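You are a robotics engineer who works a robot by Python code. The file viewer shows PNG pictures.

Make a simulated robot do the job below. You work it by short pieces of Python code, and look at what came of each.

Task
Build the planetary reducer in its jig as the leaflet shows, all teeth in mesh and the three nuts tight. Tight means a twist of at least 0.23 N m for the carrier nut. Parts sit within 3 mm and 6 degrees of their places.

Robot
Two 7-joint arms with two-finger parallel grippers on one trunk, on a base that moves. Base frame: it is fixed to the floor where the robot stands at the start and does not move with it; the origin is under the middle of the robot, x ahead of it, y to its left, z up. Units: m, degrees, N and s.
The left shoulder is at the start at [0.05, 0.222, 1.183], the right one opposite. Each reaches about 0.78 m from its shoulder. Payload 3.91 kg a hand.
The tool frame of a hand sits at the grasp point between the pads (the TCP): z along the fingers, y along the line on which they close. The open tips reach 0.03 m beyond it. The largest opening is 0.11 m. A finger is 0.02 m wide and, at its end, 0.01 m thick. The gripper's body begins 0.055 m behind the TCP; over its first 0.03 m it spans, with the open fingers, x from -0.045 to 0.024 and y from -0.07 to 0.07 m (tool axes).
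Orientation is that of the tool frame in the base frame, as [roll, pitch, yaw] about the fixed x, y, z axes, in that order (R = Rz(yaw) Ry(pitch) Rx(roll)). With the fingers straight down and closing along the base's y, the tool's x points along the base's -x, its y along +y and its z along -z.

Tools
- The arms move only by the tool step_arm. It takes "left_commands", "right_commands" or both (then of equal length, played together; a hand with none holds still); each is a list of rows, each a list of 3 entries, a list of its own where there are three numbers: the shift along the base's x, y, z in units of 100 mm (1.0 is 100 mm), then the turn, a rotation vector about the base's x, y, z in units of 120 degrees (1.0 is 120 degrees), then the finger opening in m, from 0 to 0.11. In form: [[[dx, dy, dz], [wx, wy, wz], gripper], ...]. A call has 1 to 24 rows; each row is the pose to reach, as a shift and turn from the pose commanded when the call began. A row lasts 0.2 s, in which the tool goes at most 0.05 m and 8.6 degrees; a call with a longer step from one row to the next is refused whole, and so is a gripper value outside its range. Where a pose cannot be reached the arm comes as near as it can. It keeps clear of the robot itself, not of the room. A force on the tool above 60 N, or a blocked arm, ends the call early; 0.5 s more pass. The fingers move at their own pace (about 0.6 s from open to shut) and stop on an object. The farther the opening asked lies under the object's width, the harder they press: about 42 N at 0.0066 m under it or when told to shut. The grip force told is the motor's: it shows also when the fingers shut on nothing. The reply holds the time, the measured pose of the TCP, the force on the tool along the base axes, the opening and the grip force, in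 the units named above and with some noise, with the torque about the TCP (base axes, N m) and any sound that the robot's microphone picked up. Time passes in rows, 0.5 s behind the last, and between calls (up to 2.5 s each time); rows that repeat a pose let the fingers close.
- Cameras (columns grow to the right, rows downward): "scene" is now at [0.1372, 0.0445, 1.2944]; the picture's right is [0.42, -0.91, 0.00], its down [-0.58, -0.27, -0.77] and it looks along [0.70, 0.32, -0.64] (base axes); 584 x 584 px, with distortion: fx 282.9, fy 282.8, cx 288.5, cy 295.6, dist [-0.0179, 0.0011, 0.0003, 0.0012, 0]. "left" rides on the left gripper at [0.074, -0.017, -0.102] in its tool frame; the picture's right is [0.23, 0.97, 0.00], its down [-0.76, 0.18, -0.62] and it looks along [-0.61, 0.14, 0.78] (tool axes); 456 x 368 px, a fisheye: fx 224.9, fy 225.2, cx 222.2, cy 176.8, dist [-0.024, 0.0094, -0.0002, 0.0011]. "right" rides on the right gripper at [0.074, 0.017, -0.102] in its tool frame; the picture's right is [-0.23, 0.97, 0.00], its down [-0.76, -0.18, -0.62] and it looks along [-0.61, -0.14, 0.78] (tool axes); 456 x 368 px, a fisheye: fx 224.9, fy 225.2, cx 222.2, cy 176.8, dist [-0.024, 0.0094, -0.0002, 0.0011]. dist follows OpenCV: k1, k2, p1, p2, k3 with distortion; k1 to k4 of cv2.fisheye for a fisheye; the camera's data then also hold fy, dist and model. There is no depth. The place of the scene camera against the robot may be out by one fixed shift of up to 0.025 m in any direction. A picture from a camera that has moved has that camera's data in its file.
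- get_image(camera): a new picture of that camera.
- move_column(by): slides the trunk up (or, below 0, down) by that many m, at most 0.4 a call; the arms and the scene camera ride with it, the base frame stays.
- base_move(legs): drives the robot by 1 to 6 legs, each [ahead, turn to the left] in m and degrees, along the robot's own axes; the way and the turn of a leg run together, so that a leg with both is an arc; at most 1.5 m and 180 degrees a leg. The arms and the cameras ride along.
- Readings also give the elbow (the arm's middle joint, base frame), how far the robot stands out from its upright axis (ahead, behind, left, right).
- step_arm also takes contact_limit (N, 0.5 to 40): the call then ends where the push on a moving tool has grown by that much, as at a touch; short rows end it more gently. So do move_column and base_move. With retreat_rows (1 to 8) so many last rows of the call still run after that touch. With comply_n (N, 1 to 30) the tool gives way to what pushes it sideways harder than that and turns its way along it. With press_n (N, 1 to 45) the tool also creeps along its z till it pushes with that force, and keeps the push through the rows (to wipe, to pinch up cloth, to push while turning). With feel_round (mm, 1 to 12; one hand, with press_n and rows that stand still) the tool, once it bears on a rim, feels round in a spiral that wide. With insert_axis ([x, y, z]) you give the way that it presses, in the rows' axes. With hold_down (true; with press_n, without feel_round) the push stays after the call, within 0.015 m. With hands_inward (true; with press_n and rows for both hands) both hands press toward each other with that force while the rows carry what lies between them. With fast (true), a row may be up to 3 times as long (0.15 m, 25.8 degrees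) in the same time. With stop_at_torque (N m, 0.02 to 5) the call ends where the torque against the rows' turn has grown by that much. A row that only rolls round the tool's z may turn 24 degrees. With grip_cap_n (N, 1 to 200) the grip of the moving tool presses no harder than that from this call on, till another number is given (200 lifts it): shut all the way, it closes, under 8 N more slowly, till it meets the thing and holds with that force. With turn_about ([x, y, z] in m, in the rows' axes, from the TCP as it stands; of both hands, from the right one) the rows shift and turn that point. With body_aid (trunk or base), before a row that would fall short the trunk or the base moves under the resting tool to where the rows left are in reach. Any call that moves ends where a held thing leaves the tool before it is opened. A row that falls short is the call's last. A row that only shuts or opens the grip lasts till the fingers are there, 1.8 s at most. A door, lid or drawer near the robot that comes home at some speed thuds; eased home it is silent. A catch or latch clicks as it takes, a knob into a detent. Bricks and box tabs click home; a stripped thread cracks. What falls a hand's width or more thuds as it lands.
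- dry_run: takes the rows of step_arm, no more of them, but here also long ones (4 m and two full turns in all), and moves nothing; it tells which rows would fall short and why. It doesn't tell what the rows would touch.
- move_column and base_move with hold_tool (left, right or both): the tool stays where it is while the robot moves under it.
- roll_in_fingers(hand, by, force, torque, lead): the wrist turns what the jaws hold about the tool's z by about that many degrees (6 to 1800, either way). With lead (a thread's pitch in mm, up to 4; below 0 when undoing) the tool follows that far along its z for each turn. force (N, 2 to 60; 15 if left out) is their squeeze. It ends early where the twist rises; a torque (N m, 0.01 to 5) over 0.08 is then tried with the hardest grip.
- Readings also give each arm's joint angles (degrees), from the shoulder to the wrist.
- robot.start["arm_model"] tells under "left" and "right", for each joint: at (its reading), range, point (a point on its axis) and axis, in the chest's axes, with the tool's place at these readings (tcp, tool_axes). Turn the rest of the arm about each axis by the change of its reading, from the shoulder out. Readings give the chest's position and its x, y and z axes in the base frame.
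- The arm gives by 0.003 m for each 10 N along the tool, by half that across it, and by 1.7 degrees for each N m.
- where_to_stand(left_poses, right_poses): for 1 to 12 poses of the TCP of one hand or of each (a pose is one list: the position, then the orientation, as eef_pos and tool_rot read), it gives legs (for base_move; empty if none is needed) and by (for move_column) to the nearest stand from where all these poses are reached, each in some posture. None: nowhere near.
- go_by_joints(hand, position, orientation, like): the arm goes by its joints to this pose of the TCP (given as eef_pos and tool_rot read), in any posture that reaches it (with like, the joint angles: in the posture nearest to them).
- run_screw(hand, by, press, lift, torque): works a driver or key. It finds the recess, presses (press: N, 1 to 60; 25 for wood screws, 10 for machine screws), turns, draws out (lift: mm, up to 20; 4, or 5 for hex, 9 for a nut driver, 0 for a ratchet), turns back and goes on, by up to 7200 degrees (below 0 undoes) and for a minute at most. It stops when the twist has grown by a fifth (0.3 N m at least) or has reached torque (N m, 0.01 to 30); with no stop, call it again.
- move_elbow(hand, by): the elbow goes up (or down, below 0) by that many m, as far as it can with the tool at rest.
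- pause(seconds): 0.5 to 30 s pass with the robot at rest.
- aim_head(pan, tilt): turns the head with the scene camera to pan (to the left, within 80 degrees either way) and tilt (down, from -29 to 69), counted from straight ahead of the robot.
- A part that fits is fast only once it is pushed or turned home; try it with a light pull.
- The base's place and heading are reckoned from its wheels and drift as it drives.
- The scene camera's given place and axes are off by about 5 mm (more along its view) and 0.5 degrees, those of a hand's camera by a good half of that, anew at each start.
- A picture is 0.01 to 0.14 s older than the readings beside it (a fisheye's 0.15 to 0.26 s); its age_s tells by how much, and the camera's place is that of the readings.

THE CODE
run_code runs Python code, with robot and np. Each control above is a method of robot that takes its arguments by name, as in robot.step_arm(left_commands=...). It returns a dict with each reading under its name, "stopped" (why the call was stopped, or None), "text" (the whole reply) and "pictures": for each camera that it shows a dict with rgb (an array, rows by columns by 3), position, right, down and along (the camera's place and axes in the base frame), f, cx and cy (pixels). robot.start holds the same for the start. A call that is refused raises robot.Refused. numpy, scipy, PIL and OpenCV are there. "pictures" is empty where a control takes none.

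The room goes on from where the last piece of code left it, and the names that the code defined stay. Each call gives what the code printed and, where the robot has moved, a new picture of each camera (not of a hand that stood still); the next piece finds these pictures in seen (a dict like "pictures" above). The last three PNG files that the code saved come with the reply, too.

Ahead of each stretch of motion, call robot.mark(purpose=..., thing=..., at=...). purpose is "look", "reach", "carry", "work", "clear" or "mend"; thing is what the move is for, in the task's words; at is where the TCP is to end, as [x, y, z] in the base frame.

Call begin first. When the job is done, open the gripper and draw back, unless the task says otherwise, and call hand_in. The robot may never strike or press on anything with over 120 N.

Request:
begin()

```text
The code runs in /workdir/runs/start0.
clock: 0.0
left_eef_pos: [0.2727, 0.3917, 1.1537]
left_tool_rot: [179.8, 0.1, -179.9]
left_ft_force: [0.4, 0.2, -0.8]
left_wrist_torque: [0.02, 0.01, -0.02]
left_width: 0.1102
left_gripper_force: 0.0
left_joint angles: [27.7, 121.0, -11.5, 121.4, 123.2, -91.2, 21.1]
left_elbow: [-0.0016, 0.4779, 1.3235]
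right_eef_pos: [0.3354, 0.0617, 1.162]
right_tool_rot: [-180.0, 0.0, -180.0]
right_ft_force: [-0.3, 0.4, -0.8]
right_wrist_torque: [-0.02, -0.02, 0.0]
right_width: 0.1097
right_gripper_force: 0.0
right_joint angles: [107.1, 2.7, -75.5, 91.7, -72.0, 104.1, -86.5]
right_elbow: [0.3324, -0.2178, 1.2727]
trunk travel left (down, up): [-0.425, 0.057]
robot x, y, heading: [0.0011, -0.0018, 0.3]
stands out: [0.398, 0.293, 0.551, 0.293]
chest position: [0.0005, 0.0007, 1.1838]
chest axes: [[1.0, 0.0, 0.0], [0.0, 1.0, 0.0], [0.0, 0.0, 1.0]]
head pan, tilt: [24.6, 40.0]
at 0 s; pictures: scene, right, left
```

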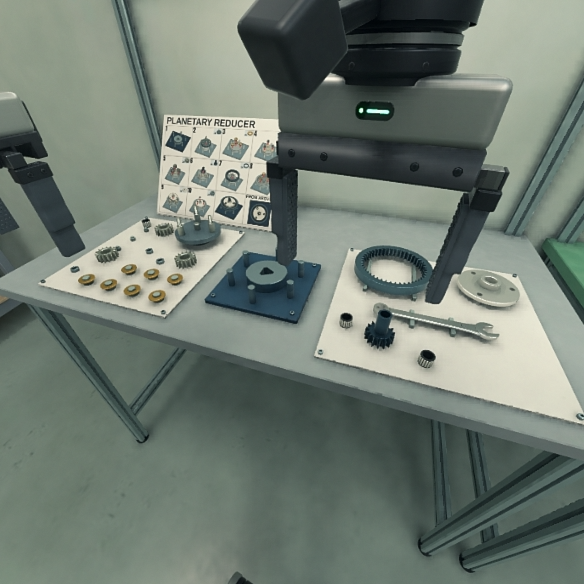

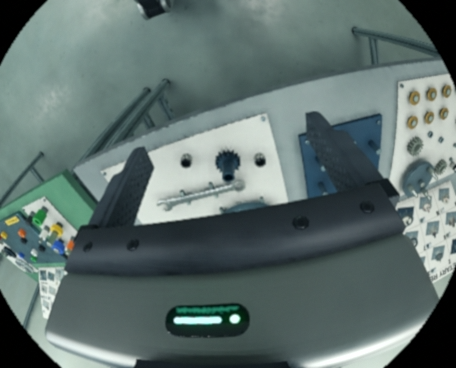

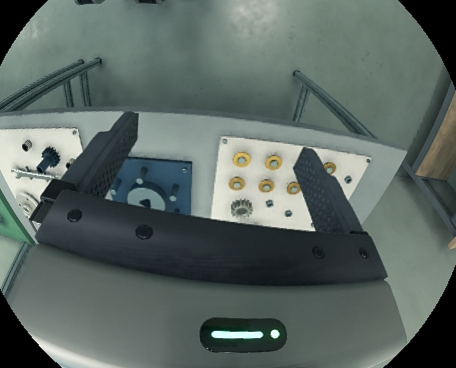

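```python
import numpy as np, cv2, os
from PIL import Image
print(robot.start.keys())
p=robot.start['pictures']
for k,v in p.items(): print(k,{a:(b if a!='rgb' else b.shape) for a,b in v.items()})
print(robot.start['arm_model'])
def crop(im,box,s,name):
    I=Image.fromarray(im).crop(box); I=I.resize((I.width*s,I.height*s),Image.LANCZOS); I.save(name)
im=p['scene']['rgb']
crop(im,(150,100,300,240),7,'a.png')
crop(im,(30,190,270,330),5,'b.png')
crop(im,(300,230,560,400),5,'c.png')
print(os.getcwd())
```

```text
dict_keys(['stopped', 'text', 'clock', 'left_eef_pos', 'left_tool_rot', 'left_ft_force', 'left_wrist_torque', 'left_width', 'left_gripper_force', 'left_joint angles', 'left_elbow', 'right_eef_pos', 'right_tool_rot', 'right_ft_force', 'right_wrist_torque', 'right_width', 'right_gripper_force', 'right_joint angles', 'right_elbow', 'trunk travel left (down, up)', 'robot x, y, heading', 'stands out', 'chest position', 'chest axes', 'head pan, tilt', 'pictures', 'arm_model'])
scene {'position': array([0.1372, 0.0445, 1.2944]), 'right': array([ 0.4159, -0.9094,  0.    ]), 'down': array([-0.5849, -0.2674, -0.7658]), 'along': array([ 0.6964,  0.3184, -0.6431]), 'f': 282.9, 'cx': 288.5, 'cy': 295.6, 'fy': 282.8, 'dist': array([-0.0179,  0.0011,  0.0003,  0.0012,  0.    ]), 'model': 'radial', 'age_s': 0.117, 'rgb': (584, 584, 3)}
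right {'position': array([0.2618, 0.0801, 1.262 ]), 'right': array([2.262e-01, 9.740e-01, 4.000e-04]), 'down': array([ 0.7608, -0.177 ,  0.6243]), 'along': array([ 0.6082, -0.1409, -0.7812]), 'f': 224.9, 'cx': 222.2, 'cy': 176.8, 'fy': 225.2, 'dist': array([-0.024 ,  0.0094, -0.0002,  0.0011]), 'model': 'fisheye', 'age_s': 0.204, 'rgb': (368, 456, 3)}
left {'position': array([0.1984, 0.3749, 1.2544]), 'right': array([-2.278e-01,  9.737e-01,  3.000e-04]), 'down': array([0.7605, 0.1778, 0.6244]), 'along': array([ 0.608 ,  0.1425, -0.7811]), 'f': 224.9, 'cx': 222.2, 'cy': 176.8, 'fy': 225.2, 'dist': array([-0.024 ,  0.0094, -0.0002,  0.0011]), 'model': 'fisheye', 'age_s': 0.211, 'rgb': (368, 456, 3)}
{'left': {'at': [27.71, 121.02, -11.45, 121.37, 123.18, -91.25, 21.1], 'range': [[-66.0, 170.0], [-23.0, 147.0], [-147.0, 147.0], [2.0, 144.0], [-164.0, 164.0], [-115.0, 115.0], [-172.0, 172.0]], 'point': [[0.05, 0.1578, 0.0], [0.05, 0.2222, 0.0], [0.0286, 0.2987, 0.0407], [-0.0024, 0.4793, 0.1419], [0.0894, 0.462, 0.155], [0.2721, 0.3917, 0.1595], [0.2722, 0.3918, 0.1045]], 'axis': [[0.0, -1.0, 0.0], [0.8853, 0.0, 0.4651], [0.2397, -0.857, -0.4563], [0.2148, 0.5051, -0.8359], [-0.9332, 0.3587, -0.023], [-0.3588, -0.9334, -0.0015], [-0.0017, -0.001, 1.0]], 'slides': [False, False, False, False, False, False, False], 'tcp': [0.2724, 0.3919, -0.0305], 'tool_axes': [[-1.0, -0.0014, -0.0017], [-0.0014, 1.0, 0.001], [0.0017, 0.001, -1.0]]}, 'right': {'at': [107.07, 2.66, -75.53, 91.71, -71.95, 104.08, -86.52], 'range': [[-66.0, 170.0], [-23.0, 147.0], [-147.0, 147.0], [2.0, 144.0], [-164.0, 164.0], [-115.0, 115.0], [-172.0, 172.0]], 'point': [[0.05, -0.1578, 0.0], [0.05, -0.2222, 0.0], [0.1353, -0.2264, 0.0262], [0.3336, -0.2167, 0.0923], [0.3472, -0.1278, 0.1207], [0.3357, 0.0618,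 0.1684], [0.3357, 0.0618, 0.1134]], 'axis': [[0.0, -1.0, 0.0], [0.2936, 0.0, -0.9559], [0.9549, -0.0464, 0.2932], [-0.2953, -0.2496, 0.9222], [-0.0588, 0.9682, 0.2433], [-0.9982, -0.0606, -0.0001], [0.0001, 0.0, -1.0]], 'slides': [False, False, False, False, False, False, False], 'tcp': [0.3357, 0.0618, -0.0216], 'tool_axes': [[-1.0, 0.0, -0.0001], [0.0, 1.0, 0.0], [0.0001, 0.0, -1.0]]}}
/workdir/runs/start0
at 0 s; pictures: a.png, b.png, c.png
```

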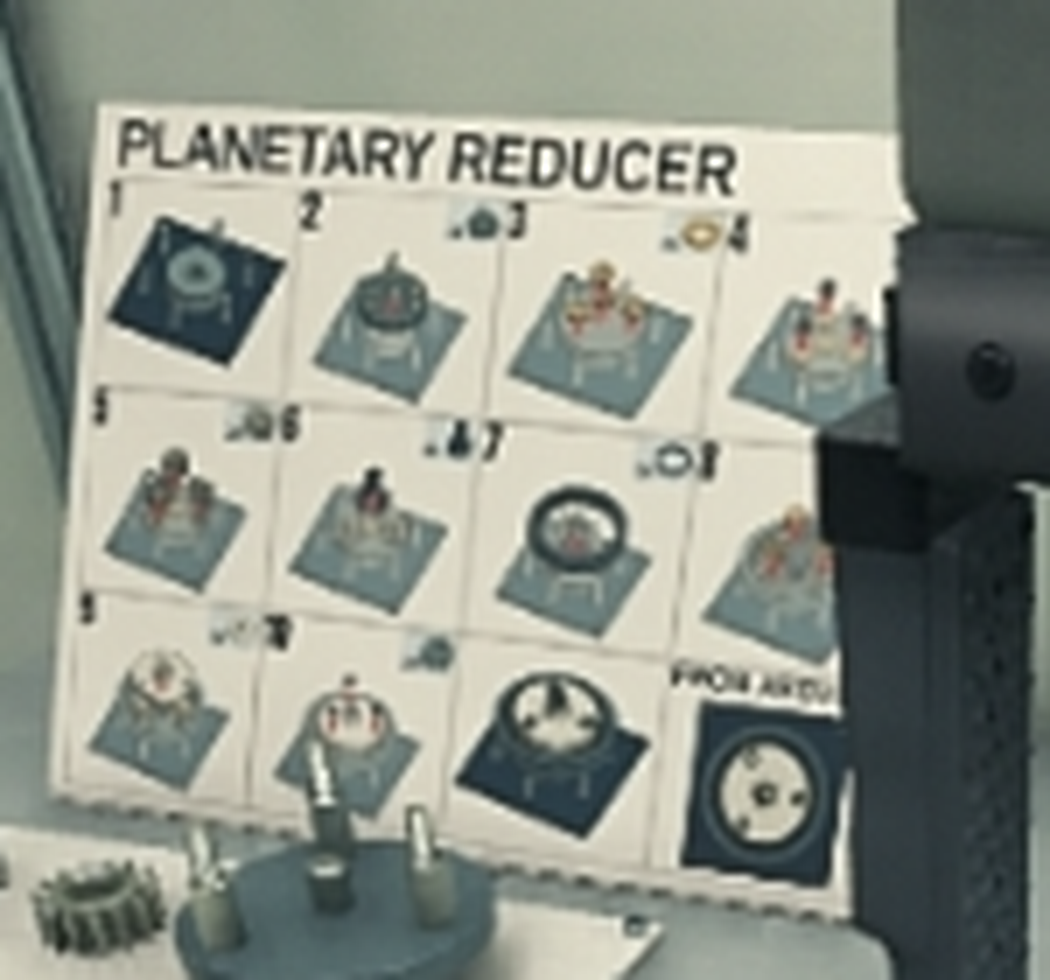

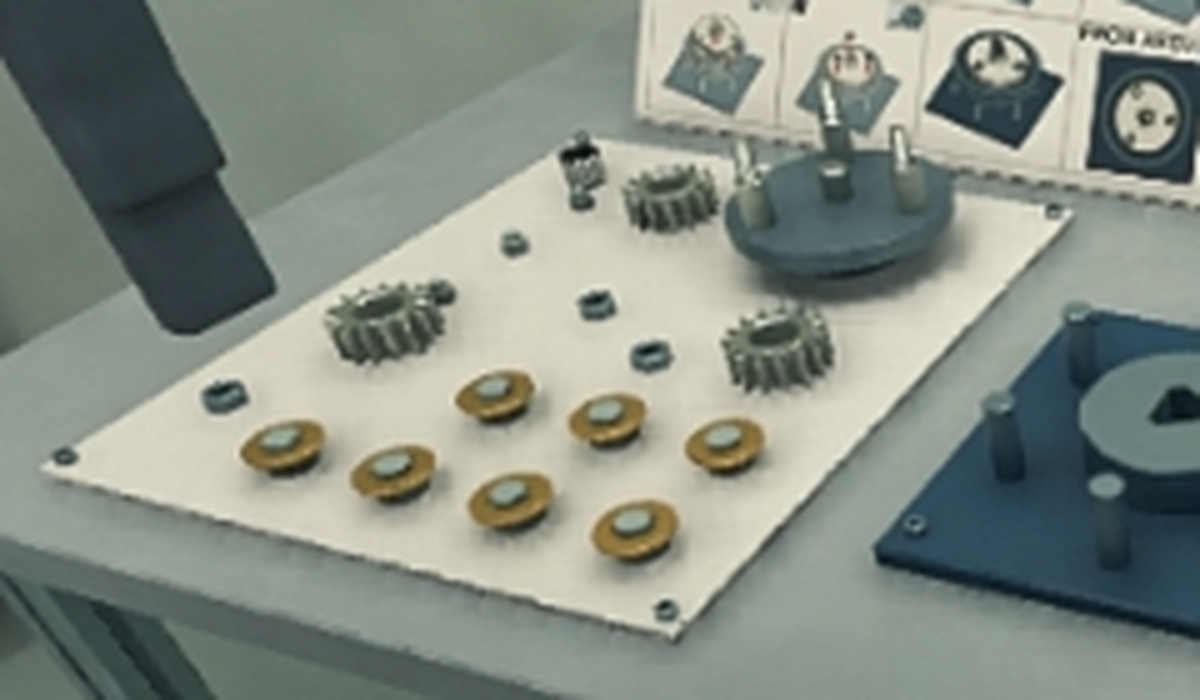

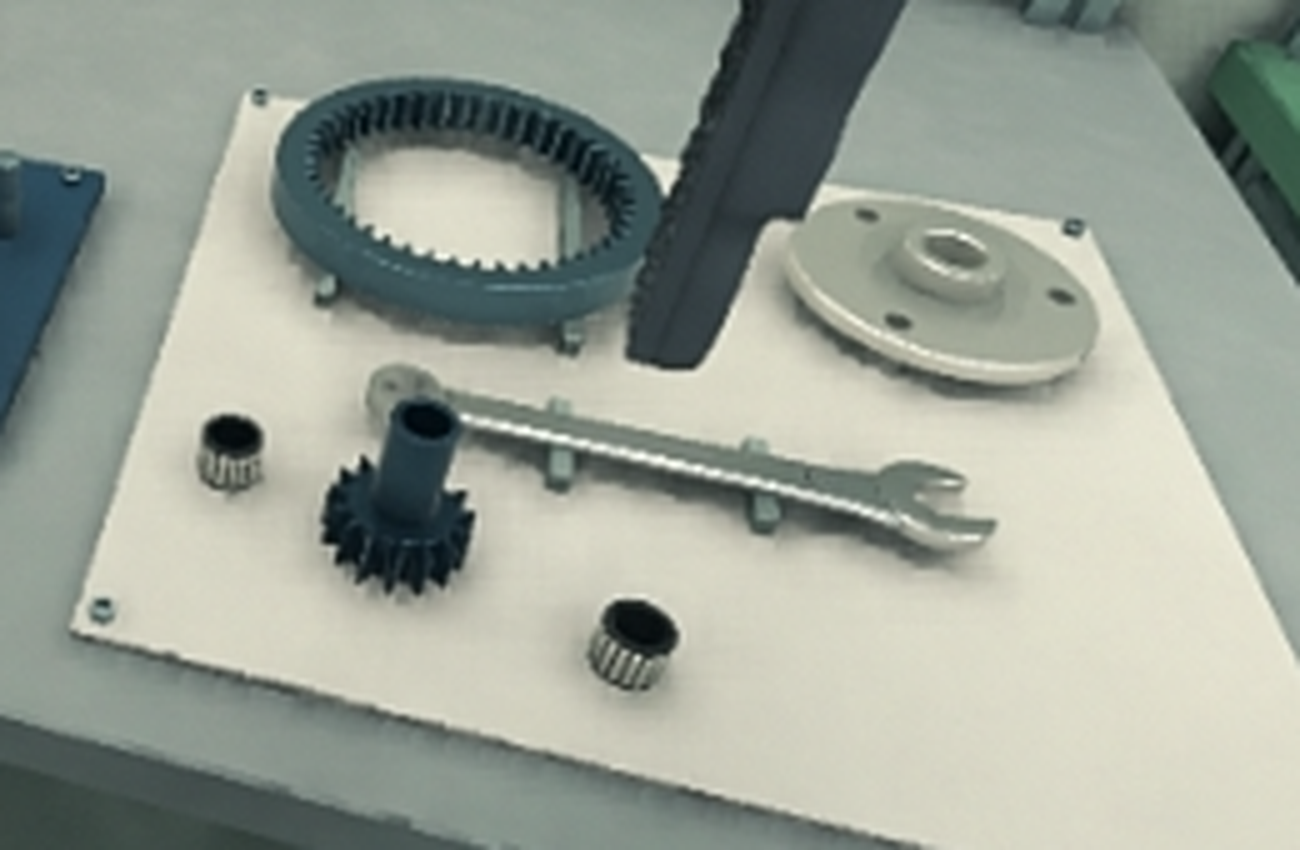

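```python
from scipy.spatial.transform import Rotation as Rot
from scipy.optimize import least_squares
def Kmat(c): return np.array([[c['f'],0,c['cx']],[0,c['fy'],c['cy']],[0,0,1.]])
def Rc(c):
    R=np.array([c['right'],c['down'],c['along']]).T
    U,S,V=np.linalg.svd(R); return U@V
def proj(c,P):
    P=np.atleast_2d(np.array(P,float)); q=(P-c['position'])@Rc(c)
    d=np.array(c['dist'])
    if c['model']=='fisheye':
        r=np.hypot(q[:,0],q[:,1]); th=np.arctan2(r,q[:,2])
        td=th*(1+d[0]*th**2+d[1]*th**4+d[2]*th**6+d[3]*th**8); s=td/np.maximum(r,1e-12)
        x,y=q[:,0]*s,q[:,1]*s
    else:
        a,b=q[:,0]/q[:,2],q[:,1]/q[:,2]; r2=a*a+b*b; k=1+d[0]*r2+d[1]*r2**2+d[4]*r2**3
        x=a*k+2*d[2]*a*b+d[3]*(r2+2*a*a); y=b*k+d[2]*(r2+2*b*b)+2*d[3]*a*b
    return np.stack([c['f']*x+c['cx'],c['fy']*y+c['cy']],1)
def ray(c,uv):
    uv=np.atleast_2d(np.array(uv,float)); d=np.array(c['dist'])
    if c['model']=='fisheye':
        x=(uv[:,0]-c['cx'])/c['f']; y=(uv[:,1]-c['cy'])/c['fy']; td=np.hypot(x,y); th=td.copy()
        for i in range(10): th=td/(1+d[0]*th**2+d[1]*th**4+d[2]*th**6+d[3]*th**8)
        s=np.sin(th)/np.maximum(td,1e-12); v=np.stack([x*s,y*s,np.cos(th)],1)
    else:
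        n=cv2.undistortPoints(uv.reshape(-1,1,2),Kmat(c),d).reshape(-1,2); v=np.c_[n,np.ones(len(n))]; v/=np.linalg.norm(v,axis=1)[:,None]
    return v@Rc(c).T
def onz(c,uv,z):
    r=ray(c,uv); t=(z-c['position'][2])/r[:,2]; return c['position']+r*t[:,None]
def tri(obs):
    A=np.zeros((3,3));b=np.zeros(3)
    for c,uv in obs:
        r=ray(c,uv)[0]; M=np.eye(3)-np.outer(r,r); A+=M; b+=M@c['position']
    P=np.linalg.solve(A,b); return P,[np.round(proj(c,P)[0]-uv,1) for c,uv in obs]
def snap(cam,n=6):
    ims=[];cs=[]
    for i in range(n):
        r=robot.get_image(camera=cam); c=r['pictures'][cam] if 'pictures' in r else r
        ims.append(c['rgb'].astype(np.float32)); cs.append(c)
    c=dict(cs[-1])
    for k in ['position','right','down','along']: c[k]=np.mean([x[k] for x in cs],0)
    c['rgbf']=np.mean(ims,0); c['rgb']=np.clip(c['rgbf']+.5,0,255).astype(np.uint8); c['std']=np.std(ims,0).mean()
    c['posstd']=np.std([x['position'] for x in cs],0)
    return c
from PIL import ImageDraw
def view(c,box,s,name,pts=None,grid=True,gamma=1.0,lines=None):
    im=c['rgb'] if isinstance(c,dict) else c
    if gamma!=1: im=(255*(im/255.)**gamma).astype(np.uint8)
    I=Image.fromarray(im).crop(box); I=I.resize((I.width*s,I.height*s),Image.BICUBIC); D=ImageDraw.Draw(I)
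    f=lambda p:((p[0]-box[0]+.5)*s,(p[1]-box[1]+.5)*s)
    if grid:
        st=10 if s>=5 else 20
        for u in range((box[0]//st+1)*st,box[2],st):
            x=f((u,0))[0]; D.line([(x,0),(x,8)],fill=(255,0,0)); D.text((x+2,8),str(u),fill=(255,0,0))
        for v in range((box[1]//st+1)*st,box[3],st):
            y=f((0,v))[1]; D.line([(0,y),(8,y)],fill=(255,0,0)); D.text((10,y-5),str(v),fill=(255,0,0))
    if pts is not None:
        for p in pts:
            x,y=f(p); D.ellipse([x-1.5,y-1.5,x+1.5,y+1.5],fill=(255,0,255))
    if lines is not None:
        for L in lines: D.line([f(p) for p in L],fill=(255,0,0),width=1)
    I.save(name)
S0=snap('scene');L0=snap('left');R0=snap('right')
for c in (S0,L0,R0): print(c['std'],c['posstd'],c['position'])
view(S0,(20,180,340,340),4,'a.png')
view(L0,(100,100,400,240),4,'b.png')
view(R0,(90,50,456,290),4,'c.png')
```

```text
0.66465276 [0.00000000e+00 6.93889390e-18 2.22044605e-16] [0.1372 0.0445 1.2944]
6.296197 [0.00000000e+00 0.00000000e+00 2.22044605e-16] [0.1984 0.3749 1.2544]
1.7608172 [0.00000000e+00 0.00000000e+00 2.22044605e-16] [0.2618 0.0801 1.262 ]
at 0 s; pictures: a.png, b.png, c.png
```

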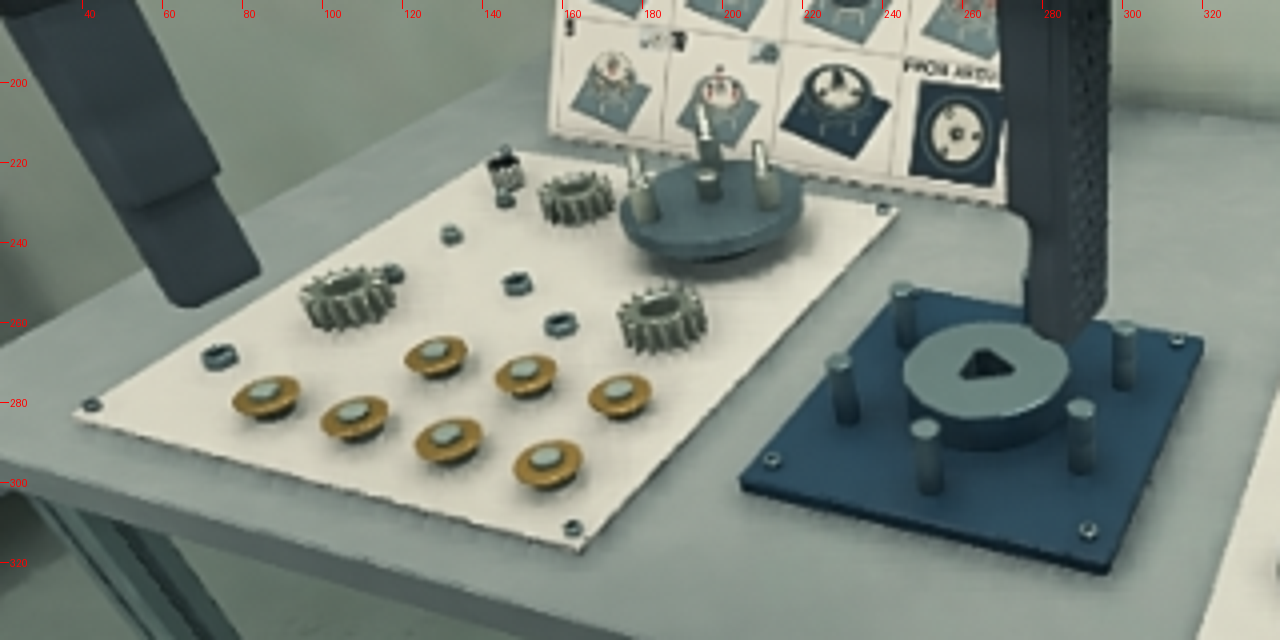

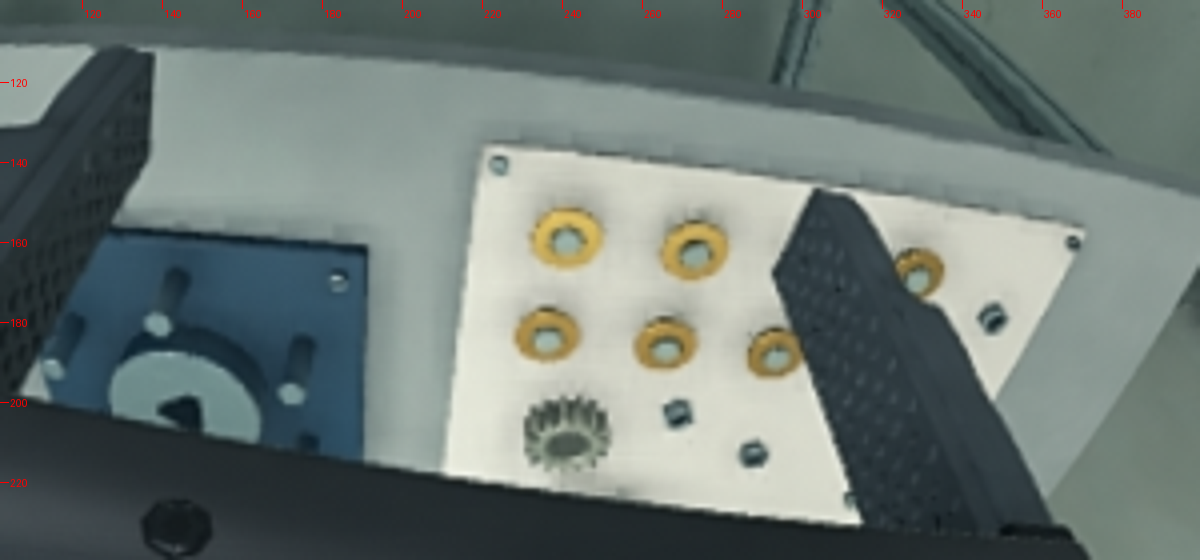

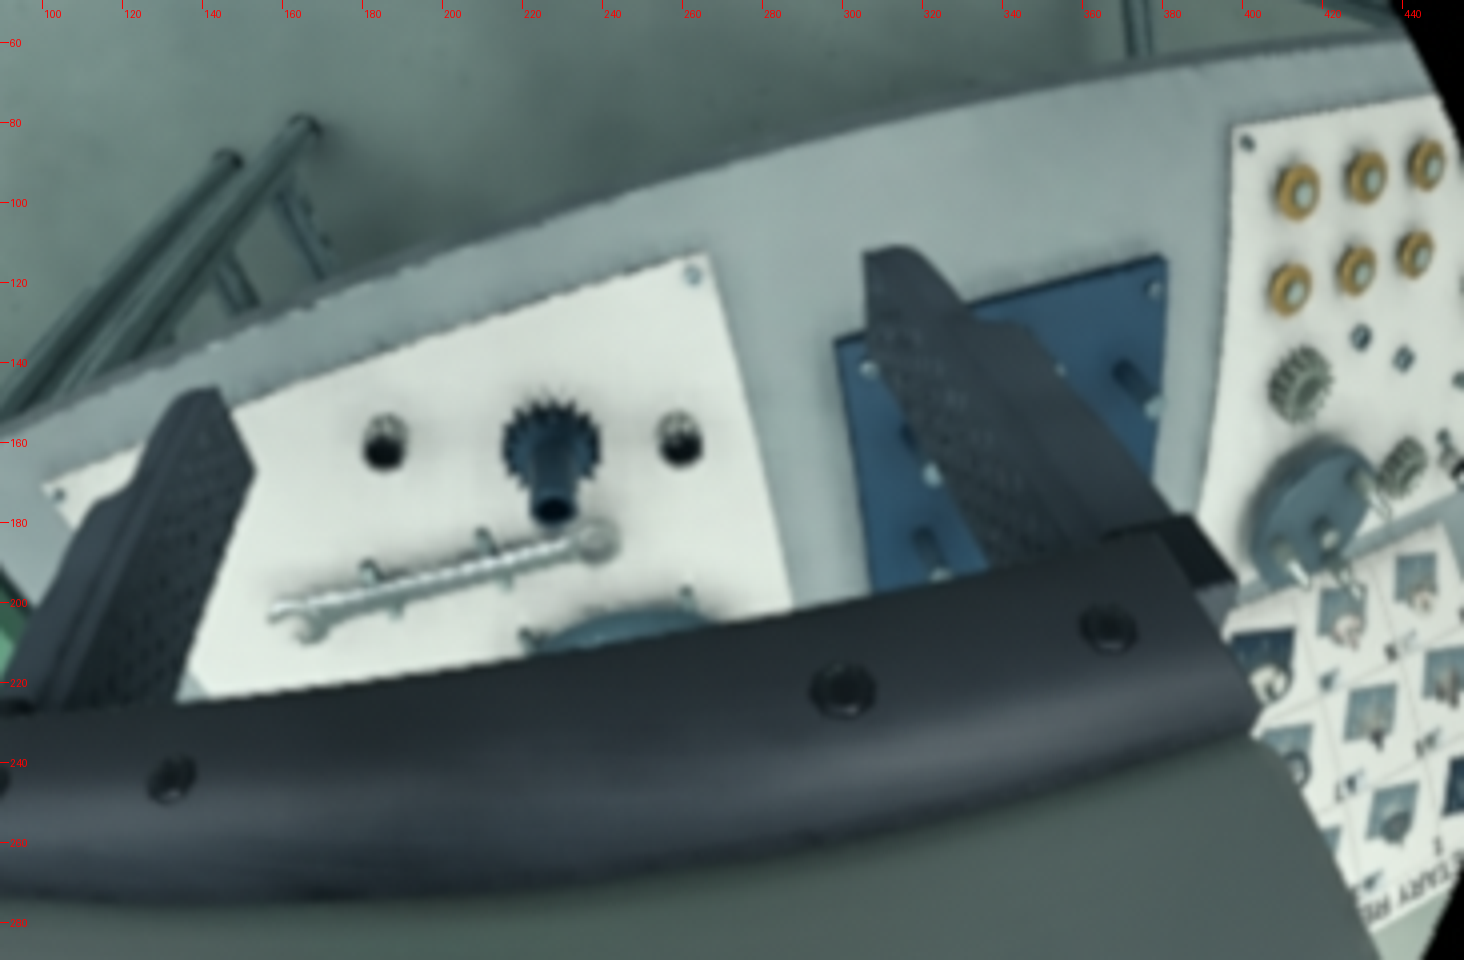

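```python
np.set_printoptions(precision=4,suppress=True,linewidth=150)
T={'Lm_nr':[(S0,(162.7,311.3)),(L0,(224.3,140.3)),(R0,(401.3,85))],
'Lm_nl':[(S0,(42.5,280.7)),(L0,(367.8,160.2))],
'J_nl':[(S0,(212.5,294.3)),(L0,(184,169.5)),(R0,(378,121.7))],
'J_nr':[(S0,(291.7,311.8)),(R0,(306.7,141.5))],
'Rm_nl':[(S0,(320.4,352)),(R0,(262.7,118))],
'w1':[(S0,(156,293.7)),(L0,(241.3,159.7)),(R0,(415,98))],
'w2':[(S0,(131,288)),(L0,(273.3,162.7)),(R0,(432.3,94.3))],
'w5':[(S0,(174.2,277)),(L0,(236.3,184.5)),(R0,(413,122.3))],
'post':[(S0,(229.3,269.3)),(L0,(172.5,197.7)),(R0,(378,151.5))],
'post2':[(S0,(251,286.5)),(L0,(139,180))],
'tri':[(S0,(266,270.7)),(L0,(144.8,202.5))],
'suntop':[(S0,(385.3,313.7)),(R0,(227.7,177))],
}
for k,o in T.items():
    print(k,*tri(o))
    if len(o)==3: print('   LR',*tri(o[1:]))
```

```text
Lm_nr [0.3917 0.4213 0.9133] [array([2.8, 6.3]), array([-1.5,  3.4]), array([5.1, 0.3])]
   LR [0.3975 0.4256 0.8916] [array([-0. ,  0.6]), array([-0.2, -0.5])]
Lm_nl [0.3375 0.6933 0.9502] [array([-2.4,  1.7]), array([-1.3,  2.3])]
J_nl [0.4673 0.3603 0.9188] [array([2. , 6.3]), array([-1.5,  3.3]), array([4.7, 1. ])]
   LR [0.4742 0.3615 0.8998] [array([-0. ,  0.3]), array([-0.1, -0.2])]
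J_nr [0.4402 0.1721 0.9838] [array([3. , 0.4]), array([ 2.9, -1.2])]
Rm_nl [0.4032 0.1109 0.9577] [array([1.7, 0.1]), array([ 1.5, -0.8])]
w1 [0.4176 0.4591 0.9239] [array([2.9, 6.3]), array([-1.4,  3.3]), array([4.9, 0.6])]
   LR [0.4249 0.4653 0.9019] [array([-0. ,  0.4]), array([-0.1, -0.3])]
w2 [0.4097 0.5188 0.9245] [array([3.2, 6.2]), array([-1.2,  3.4]), array([4.7, 0.4])]
   LR [0.4177 0.529  0.9009] [array([-0. ,  0.5]), array([-0.2, -0.4])]
w5 [0.4768 0.4661 0.9232] [array([2.4, 6.1]), array([-1.2,  3.1]), array([4.4, 1. ])]
   LR [0.4854 0.472  0.9028] [array([0. , 0.1]), array([-0. , -0.1])]
post [0.5164 0.3474 0.9512] [array([2. , 6.9]), array([-1.5,  3.7]), array([4.7, 1.2])]
   LR [0.5248 0.3481 0.9332] [array([-0. ,  0.3]), array([-0.1, -0.3])]
post2 [0.4807 0.2829 0.9601] [array([-1.9,  4.5]), array([-1.4,  4.8])]
tri [0.5531 0.2902 0.9469] [array([-1.6,  4.4]), array([-1.2,  4.5])]
suntop [0.4532 0.0421 1.0202] [array([-1.3,  0.3]), array([-1. ,  0.8])]
at 0 s; pictures: none, as the robot has not moved
```

```python
S0['name']='scene';L0['name']='left';R0['name']='right'
CAL={k:np.zeros(6) for k in ('scene','left','right')}
def cal(c,p=None):
    if p is None: p=CAL[c['name']]
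    R=Rc(c); d=dict(c)
    d['position']=c['position']+(p[:3] if c['name']=='scene' else R@p[:3])
    R2=R@Rot.from_rotvec(p[3:6]).as_matrix(); d['right'],d['down'],d['along']=R2.T
    return d
def BA(T,same=[],sig=0.5,verbose=True):
    keys=list(T); names=['scene','left','right']
    P0=[tri([(cal(c),uv) for c,uv in T[k]])[0] for k in keys]
    x0=np.r_[np.concatenate([CAL[n] for n in names]),np.concatenate(P0)]
    pr={'scene':np.r_[[.015]*3,[np.radians(.4)]*3],'left':np.r_[[.002]*3,[np.radians(.25)]*3],'right':np.r_[[.002]*3,[np.radians(.25)]*3]}
    def f(x):
        r=[x[6*i:6*i+6]/pr[n] for i,n in enumerate(names)]
        P=dict(zip(keys,x[18:].reshape(-1,3))); cache={}
        for k in keys:
            for c,uv in T[k]:
                if id(c) not in cache:
                    i=names.index(c['name']); cache[id(c)]=cal(c,x[6*i:6*i+6])
                r.append((proj(cache[id(c)],P[k])[0]-uv)/sig)
        for g in same:
            z=np.array([P[k][2] for k in g]); r.append((z-z.mean())/.0003)
        return np.concatenate(r)
    s=least_squares(f,x0,x_scale=.001,loss='soft_l1',f_scale=2)
    for i,n in enumerate(names): CAL[n]=s.x[6*i:6*i+6].copy()
    P=dict(zip(keys,s.x[18:].reshape(-1,3)))
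    if verbose:
        for n in names: print(n,CAL[n][:3]*1000,np.degrees(CAL[n][3:]))
        for k in keys: print(k,P[k],[tuple(np.round(proj(cal(c),P[k])[0]-uv,1).tolist()) for c,uv in T[k]])
    return P
PP=BA(T,same=[['Lm_nr','Lm_nl','Rm_nl'],['J_nl','J_nr'],['w1','w2','w5'],['post','post2']])
def top(c,z,xr,yr,res=.0005,name=None,step=.02):
    xs=np.arange(xr[1],xr[0],-res); ys=np.arange(yr[1],yr[0],-res)
    X,Y=np.meshgrid(xs,ys,indexing='ij'); uv=proj(cal(c),np.c_[X.ravel(),Y.ravel(),np.full(X.size,z)]).astype(np.float32).reshape(*X.shape,2)
    im=cv2.remap(c['rgb'],uv[...,0],uv[...,1],cv2.INTER_CUBIC)
    if name:
        I=Image.fromarray(im); D=ImageDraw.Draw(I)
        for x in np.arange(np.ceil(xr[0]/step)*step,xr[1],step):
            v=(xr[1]-x)/res; D.line([(0,v),(8,v)],fill=(255,0,0)); D.text((10,v-5),'%.3f'%x,fill=(255,0,0))
        for y in np.arange(np.ceil(yr[0]/step)*step,yr[1],step):
            u=(yr[1]-y)/res; D.line([(u,0),(u,8)],fill=(255,0,0)); D.text((u-12,10),'%.3f'%y,fill=(255,0,0))
        I.save(name)
    return im
top(S0,PP['Lm_nr'][2],(.33,.85),(-.3,.85),.0007,'a.png',.05);
```

```text
scene [  1.8293  -9.0833 -24.8563] [-0.0759 -0.4054 -0.0573]
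left [-0.0658  0.5625  1.564 ] [-0.0525 -0.129   0.0103]
right [-0.394  -0.312  -1.8721] [0.0723 0.1254 0.0094]
Lm_nr [0.3955 0.4243 0.8962] [(0.1, 0.3), (0.1, 0.2), (-0.1, 0.0)]
Lm_nl [0.358  0.747  0.8961] [(-0.3, -0.1), (-0.3, 0.0)]
J_nl [0.4714 0.3609 0.9042] [(0.0, 0.0), (0.0, -0.1), (0.1, 0.1)]
J_nr [0.4918 0.194  0.9042] [(0.1, -0.0), (0.1, -0.1)]
Rm_nl [0.4314 0.1149 0.8961] [(-0.2, -0.2), (-0.3, -0.1)]
w1 [0.4217 0.4628 0.9079] [(0.1, 0.1), (0.0, -0.0), (0.1, 0.0)]
w2 [0.4139 0.5246 0.9079] [(0.0, -0.0), (-0.0, 0.1), (0.1, -0.1)]
w5 [0.4817 0.4696 0.9079] [(0.0, -0.2), (0.1, -0.3), (-0.0, 0.1)]
post [0.521  0.3478 0.9377] [(0.2, 0.1), (-0.0, 0.1), (0.3, -0.1)]
post2 [0.4903 0.2784 0.9377] [(-0.0, 0.1), (-0.0, 0.1)]
tri [0.5638 0.2866 0.9251] [(0.0, -0.0), (0.0, -0.0)]
suntop [0.5059 0.034  0.9508] [(-0.1, 0.0), (-0.1, 0.0)]
at 0 s; pictures: a.png
```

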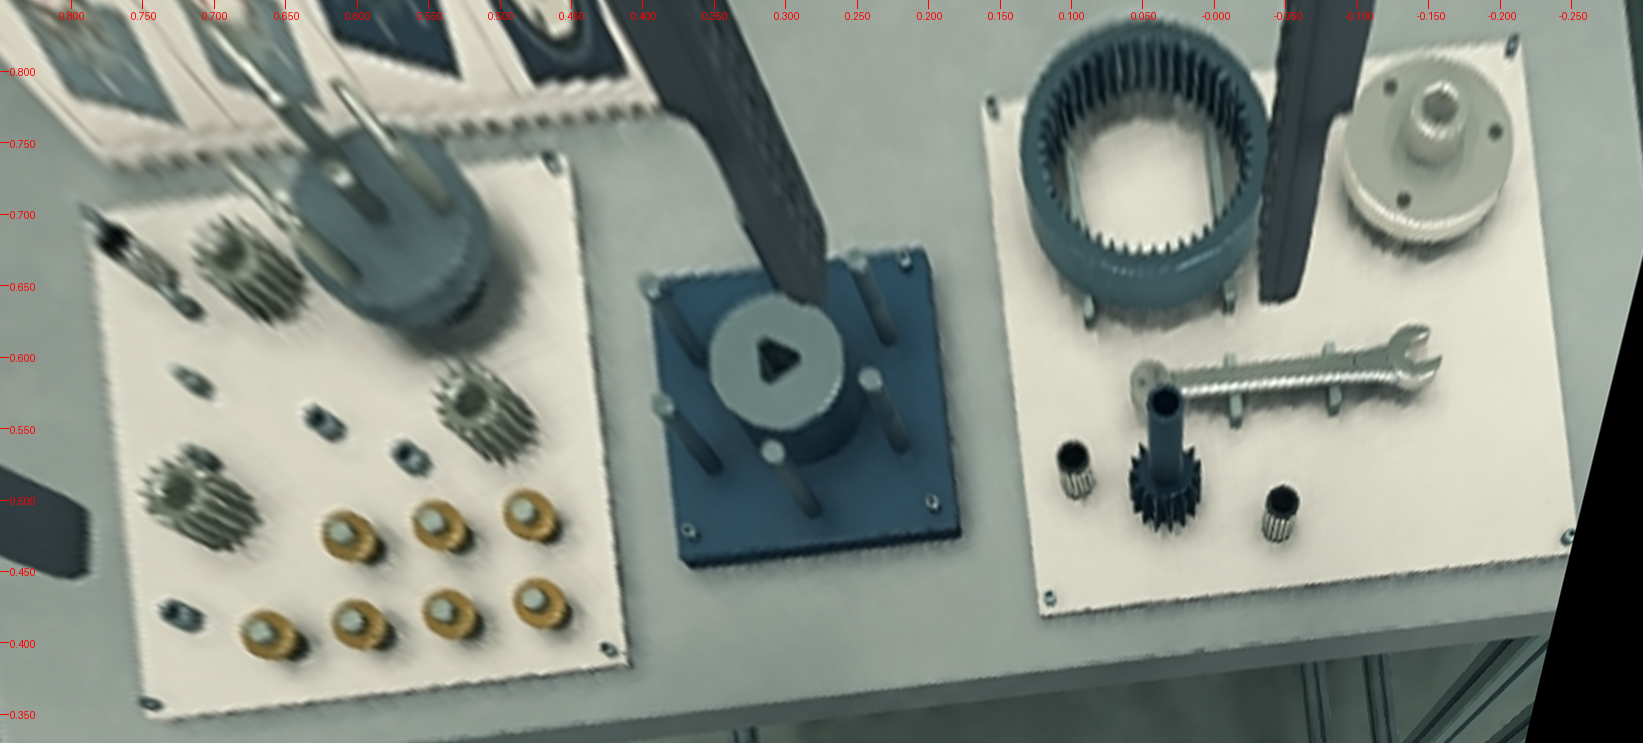

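```python
print(onz(cal(S0),[(142,438),(428,547),(468,568)],0.0))
print('edge',onz(cal(S0),[(0,291),(200,346),(400,402),(560,447)],0.893))
d=lambda x,y,z,yaw=186.7:[x,y,z,180,0,yaw]
Lp=[d(.565,.287,.96),d(.66,.55,.94),d(.66,.74,.92),d(.41,.46,.92),d(.40,.65,.92),d(.565,.287,1.06)]
Rp=[d(.565,.287,.96),d(.71,.05,.93),d(.72,-.14,.93),d(.48,-.045,.92),d(.565,.287,1.06)]
r=robot.where_to_stand(left_poses=Lp,right_poses=Rp); print(r['text'])
view(S0,(0,280,584,584),2,'a.png',gamma=.7)
```

```text
[[ 0.3536  0.8516  0.    ]
 [ 0.4948 -0.3174  0.    ]
 [ 0.4926 -0.4417  0.    ]]
edge [[ 0.2971  0.8007  0.893 ]
 [ 0.3592  0.3065  0.893 ]
 [ 0.3962 -0.0192  0.893 ]
 [ 0.4167 -0.2146  0.893 ]]
legs: None
by: None
at 0 s; pictures: scene, a.png
```

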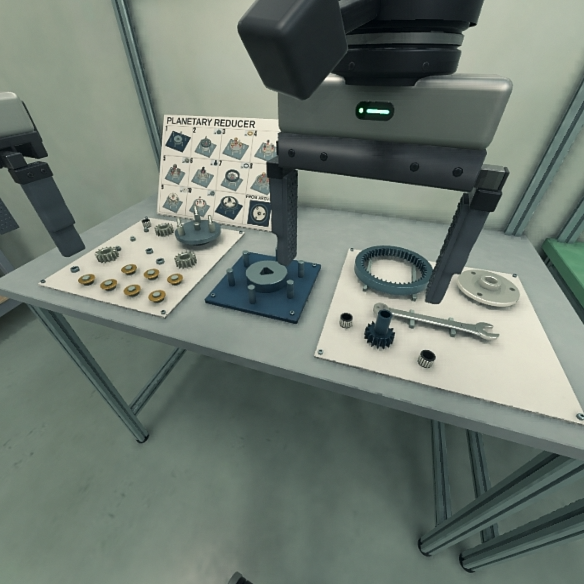

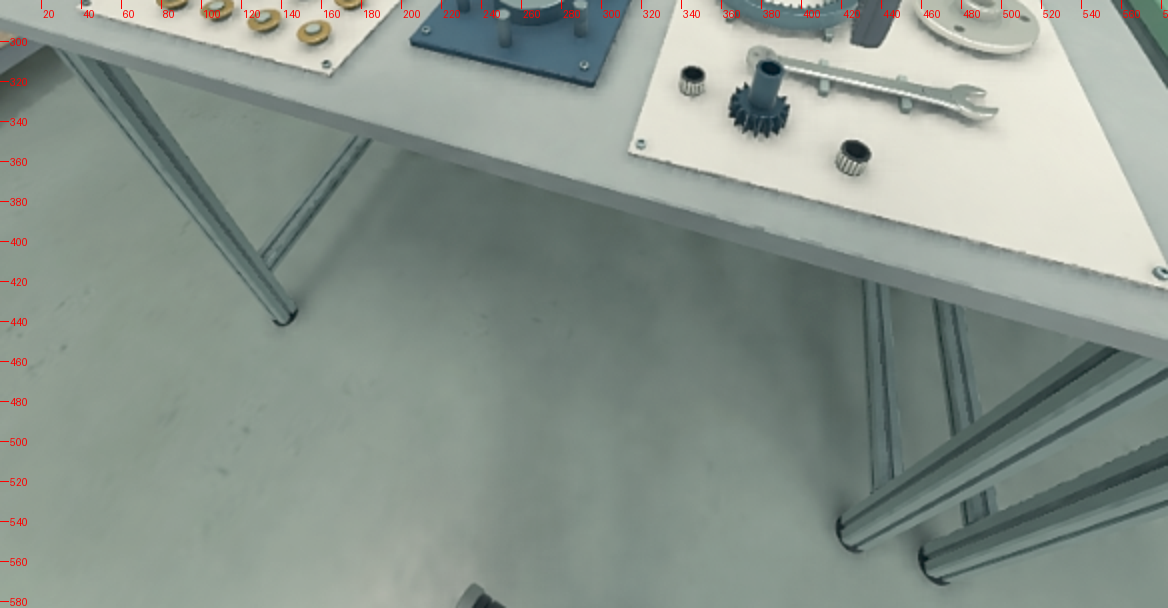

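```python
for a,b in [(Lp,None),(None,Rp),(Lp[:3],Rp[:2]),(Lp[:2],Rp[:3])]:
    kw={}
    if a: kw['left_poses']=a
    if b: kw['right_poses']=b
    print(robot.where_to_stand(**kw)['text'].replace('\n',' '))
AM=robot.start['arm_model']
def fk(h,q,full=False):
    m=AM[h]; R=np.eye(3); t=np.zeros(3); pts=[]
    for i in range(7):
        p=np.array(m['point'][i]); a=np.array(m['axis'][i]); a=a/np.linalg.norm(a)
        pts.append(R@p+t)
        Ri=Rot.from_rotvec(a*np.radians(q[i]-m['at'][i])).as_matrix()
        t=t+R@(p-Ri@p); R=R@Ri
    out=(R@np.array(m['tcp'])+t, R@np.array(m['tool_axes']).T)
    return out+(pts,) if full else out
def ik(h,p,R,q0,w=1e-4):
    rg=np.array(AM[h]['range']); mid=rg.mean(1); half=(rg[:,1]-rg[:,0])/2
    def f(q):
        pp,RR=fk(h,q); return np.r_[pp-p,0.2*Rot.from_matrix(RR@R.T).as_rotvec(),w*20*((q-mid)/half)**3]
    s=least_squares(f,np.clip(q0,rg[:,0]+1,rg[:,1]-1),bounds=(rg[:,0],rg[:,1]),max_nfev=60)
    return s.x,np.linalg.norm(f(s.x)[:6])
def Rdown(yaw): return Rot.from_euler('xyz',[180,0,180+yaw],degrees=True).as_matrix()
def test(bx,by,bh,cz):
    Rb=Rot.from_euler('z',bh,degrees=True).as_matrix()
    for h,Ps in (('left',Lp),('right',Rp)):
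        for P in Ps:
            p=Rb.T@(np.array(P[:3])-[bx,by,cz]); q,e=ik(h,p,Rb.T@Rdown(P[5]-180),AM[h]['at'])
            print(h,P[:3],np.round(q),round(e,4),fk(h,q,True)[2][3])
test(.16,.24,6.7,1.184)
```

```text
legs: [[0.0, 76.0], [0.3092, 0.0], [0.0, -91.0]] by: 0.0
legs: [[0.0, 33.7], [0.2704, 0.0], [0.0, -33.7]] by: 0.0
legs: [[0.0, 59.0], [0.4373, 0.0], [0.0, -44.0]] by: 0.0
legs: [[0.0, 33.7], [0.2704, 0.0], [0.0, -33.7]] by: -0.2
left [0.565, 0.287, 0.96] [-66. 147.  60. 117. 100. -51.  77.] 0.093 [0.2907 0.3698 0.0963]
left [0.66, 0.55, 0.94] [-66. 147.  39.  82. 119. -57.  31.] 0.0149 [0.2906 0.3737 0.0902]
left [0.66, 0.74, 0.92] [ 79.  46. -83.  46.  85. -84.   0.] 0.0 [ 0.2687  0.4208 -0.0414]
left [0.41, 0.46, 0.92] [ 77.  60. -96. 140.  73. -84.  81.] 0.0 [ 0.2127  0.4692 -0.0386]
left [0.4, 0.65, 0.92] [  5. 101. -28. 128.  85. -65.  36.] 0.0 [0.0638 0.5161 0.049 ]
left [0.565, 0.287, 1.06] [-66. 147.  76. 113. 107. -68.  76.] 0.0735 [0.2897 0.368  0.1014]
right [0.565, 0.287, 0.96] [  95.   14. -102.   96.  -86.   78.  -99.] 0.0 [ 0.3425 -0.2761  0.0223]
right [0.71, 0.05, 0.93] [  87.   42.  -97.   78.  -90.   80. -143.] 0.0 [ 0.2843 -0.4062 -0.0154]
right [0.72, -0.14, 0.93] [  83.   57.  -92.   65.  -90.   81. -172.] 0.0005 [ 0.2267 -0.4616 -0.0211]
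right [0.48, -0.045, 0.92] [  49.   87.  -66.  134. -104.   80. -132.] 0.0 [ 0.0821 -0.5183 -0.0172]
right [0.565, 0.287, 1.06] [ 110.   14. -101.   95.  -71.   83. -102.] 0.0 [ 0.3275 -0.2764  0.0951]
at 0 s; pictures: scene
```

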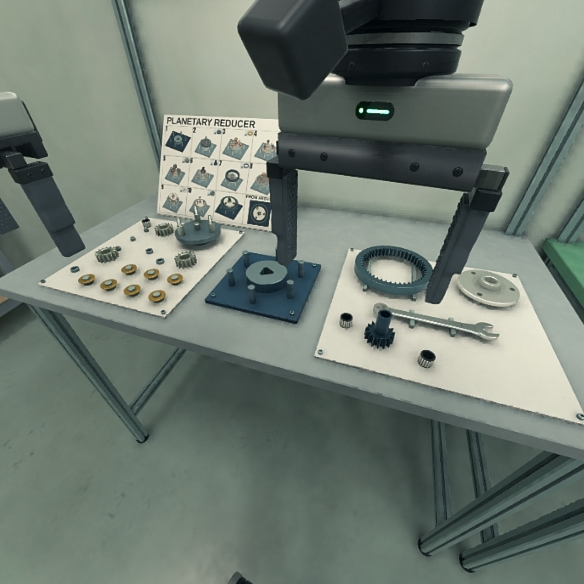

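```python
robot.mark(purpose="reach",thing="stand in front of the jig",at=[0.486,0.36,1.162])
r=robot.base_move(legs=[[0,58.2],[0.305,0],[0,-51.7]]); print(r['text'])
r=robot.aim_head(pan=8,tilt=45); print(r['text'])
```

```text
clock: 7.0
left_eef_pos: [0.4038, 0.667, 1.1531]
left_tool_rot: [179.9, 0.1, -174.5]
left_ft_force: [0.7, -0.1, 0.8]
left_wrist_torque: [-0.05, -0.01, 0.0]
left_width: 0.1102
left_gripper_force: 0.1
left_joint angles: [27.8, 121.0, -11.5, 121.4, 123.1, -91.3, 21.1]
left_elbow: [0.1216, 0.7287, 1.3257]
right_eef_pos: [0.4987, 0.3444, 1.1612]
right_tool_rot: [-180.0, 0.0, -174.5]
right_ft_force: [-0.7, 0.5, -0.8]
right_wrist_torque: [0.01, 0.0, -0.03]
right_width: 0.1097
right_gripper_force: 0.0
right_joint angles: [107.0, 2.7, -75.5, 91.8, -72.0, 104.1, -86.5]
right_elbow: [0.5234, 0.0687, 1.2728]
trunk travel left (down, up): [-0.425, 0.057]
robot x, y, heading: [0.172, 0.2491, 5.5]
stands out: [0.398, 0.293, 0.551, 0.293]
chest position: [0.1706, 0.2505, 1.1824]
chest axes: [[0.9954, 0.0953, 0.0], [-0.0953, 0.9954, -0.0001], [-0.0001, 0.0001, 1.0]]
head pan, tilt: [24.6, 40.0]
clock: 8.2
left_eef_pos: [0.4041, 0.6668, 1.1533]
left_tool_rot: [179.8, 0.1, -174.5]
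left_ft_force: [-0.4, -0.8, 0.0]
left_wrist_torque: [0.0, 0.02, 0.01]
left_width: 0.1102
left_gripper_force: 0.2
left_joint angles: [27.8, 121.0, -11.5, 121.4, 123.1, -91.3, 21.1]
left_elbow: [0.1216, 0.7287, 1.3257]
right_eef_pos: [0.4989, 0.3442, 1.1613]
right_tool_rot: [-180.0, 0.0, -174.6]
right_ft_force: [0.7, -0.7, -0.5]
right_wrist_torque: [0.01, 0.0, -0.02]
right_width: 0.1097
right_gripper_force: 0.1
right_joint angles: [107.0, 2.7, -75.5, 91.8, -72.0, 104.1, -86.5]
right_elbow: [0.5234, 0.0687, 1.2728]
trunk travel left (down, up): [-0.425, 0.057]
robot x, y, heading: [0.172, 0.249, 5.4]
stands out: [0.398, 0.293, 0.551, 0.293]
chest position: [0.1707, 0.2503, 1.1824]
chest axes: [[0.9955, 0.0949, 0.0], [-0.0949, 0.9955, 0.0], [0.0, 0.0, 1.0]]
head pan, tilt: [8.1, 45.0]
at 8 s; pictures: scene, right, left
```

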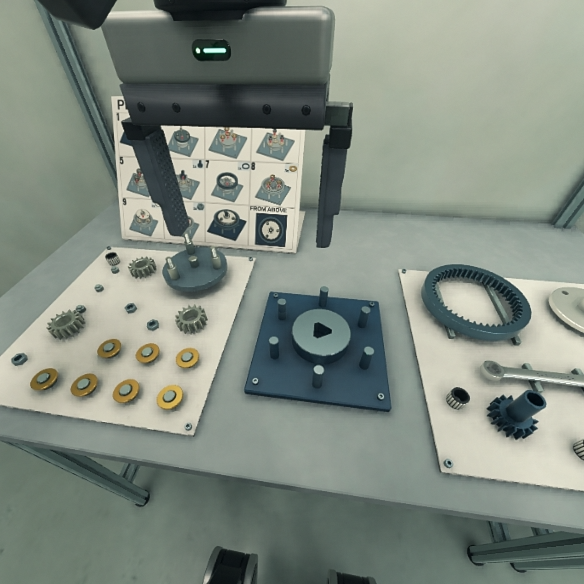

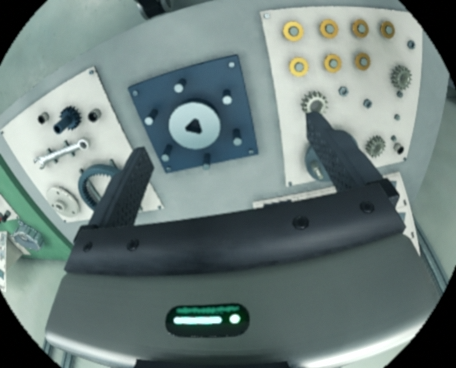

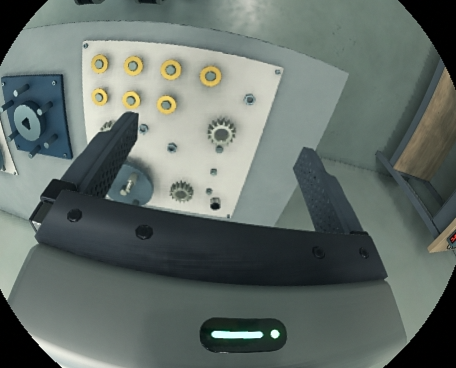

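```python
last=r
g=robot.get_image(camera='left'); print(g.keys()); print(g['text'])
_snap=snap
def snap(cam,n=8):
    c=_snap(cam,n); c['name']=cam; return c
S1=snap('scene');L1=snap('left',12);R1=snap('right')
for c in (S1,L1,R1): print(c['std'],c['posstd'],c['position'])
view(S1,(0,220,300,450),5,'a.png')
view(L1,(0,30,300,230),5,'b.png')
view(R1,(0,0,456,230),4,'c.png')
```

```text
dict_keys(['stopped', 'text', 'taken', 'pictures'])
taken
0.69184124 [0. 0. 0.] [0.3091 0.2784 1.2853]
6.67385 [0. 0. 0.] [0.3325 0.6432 1.2552]
5.6394916 [0. 0. 0.] [0.4242 0.3546 1.2609]
at 8 s; pictures: a.png, b.png, c.png
```

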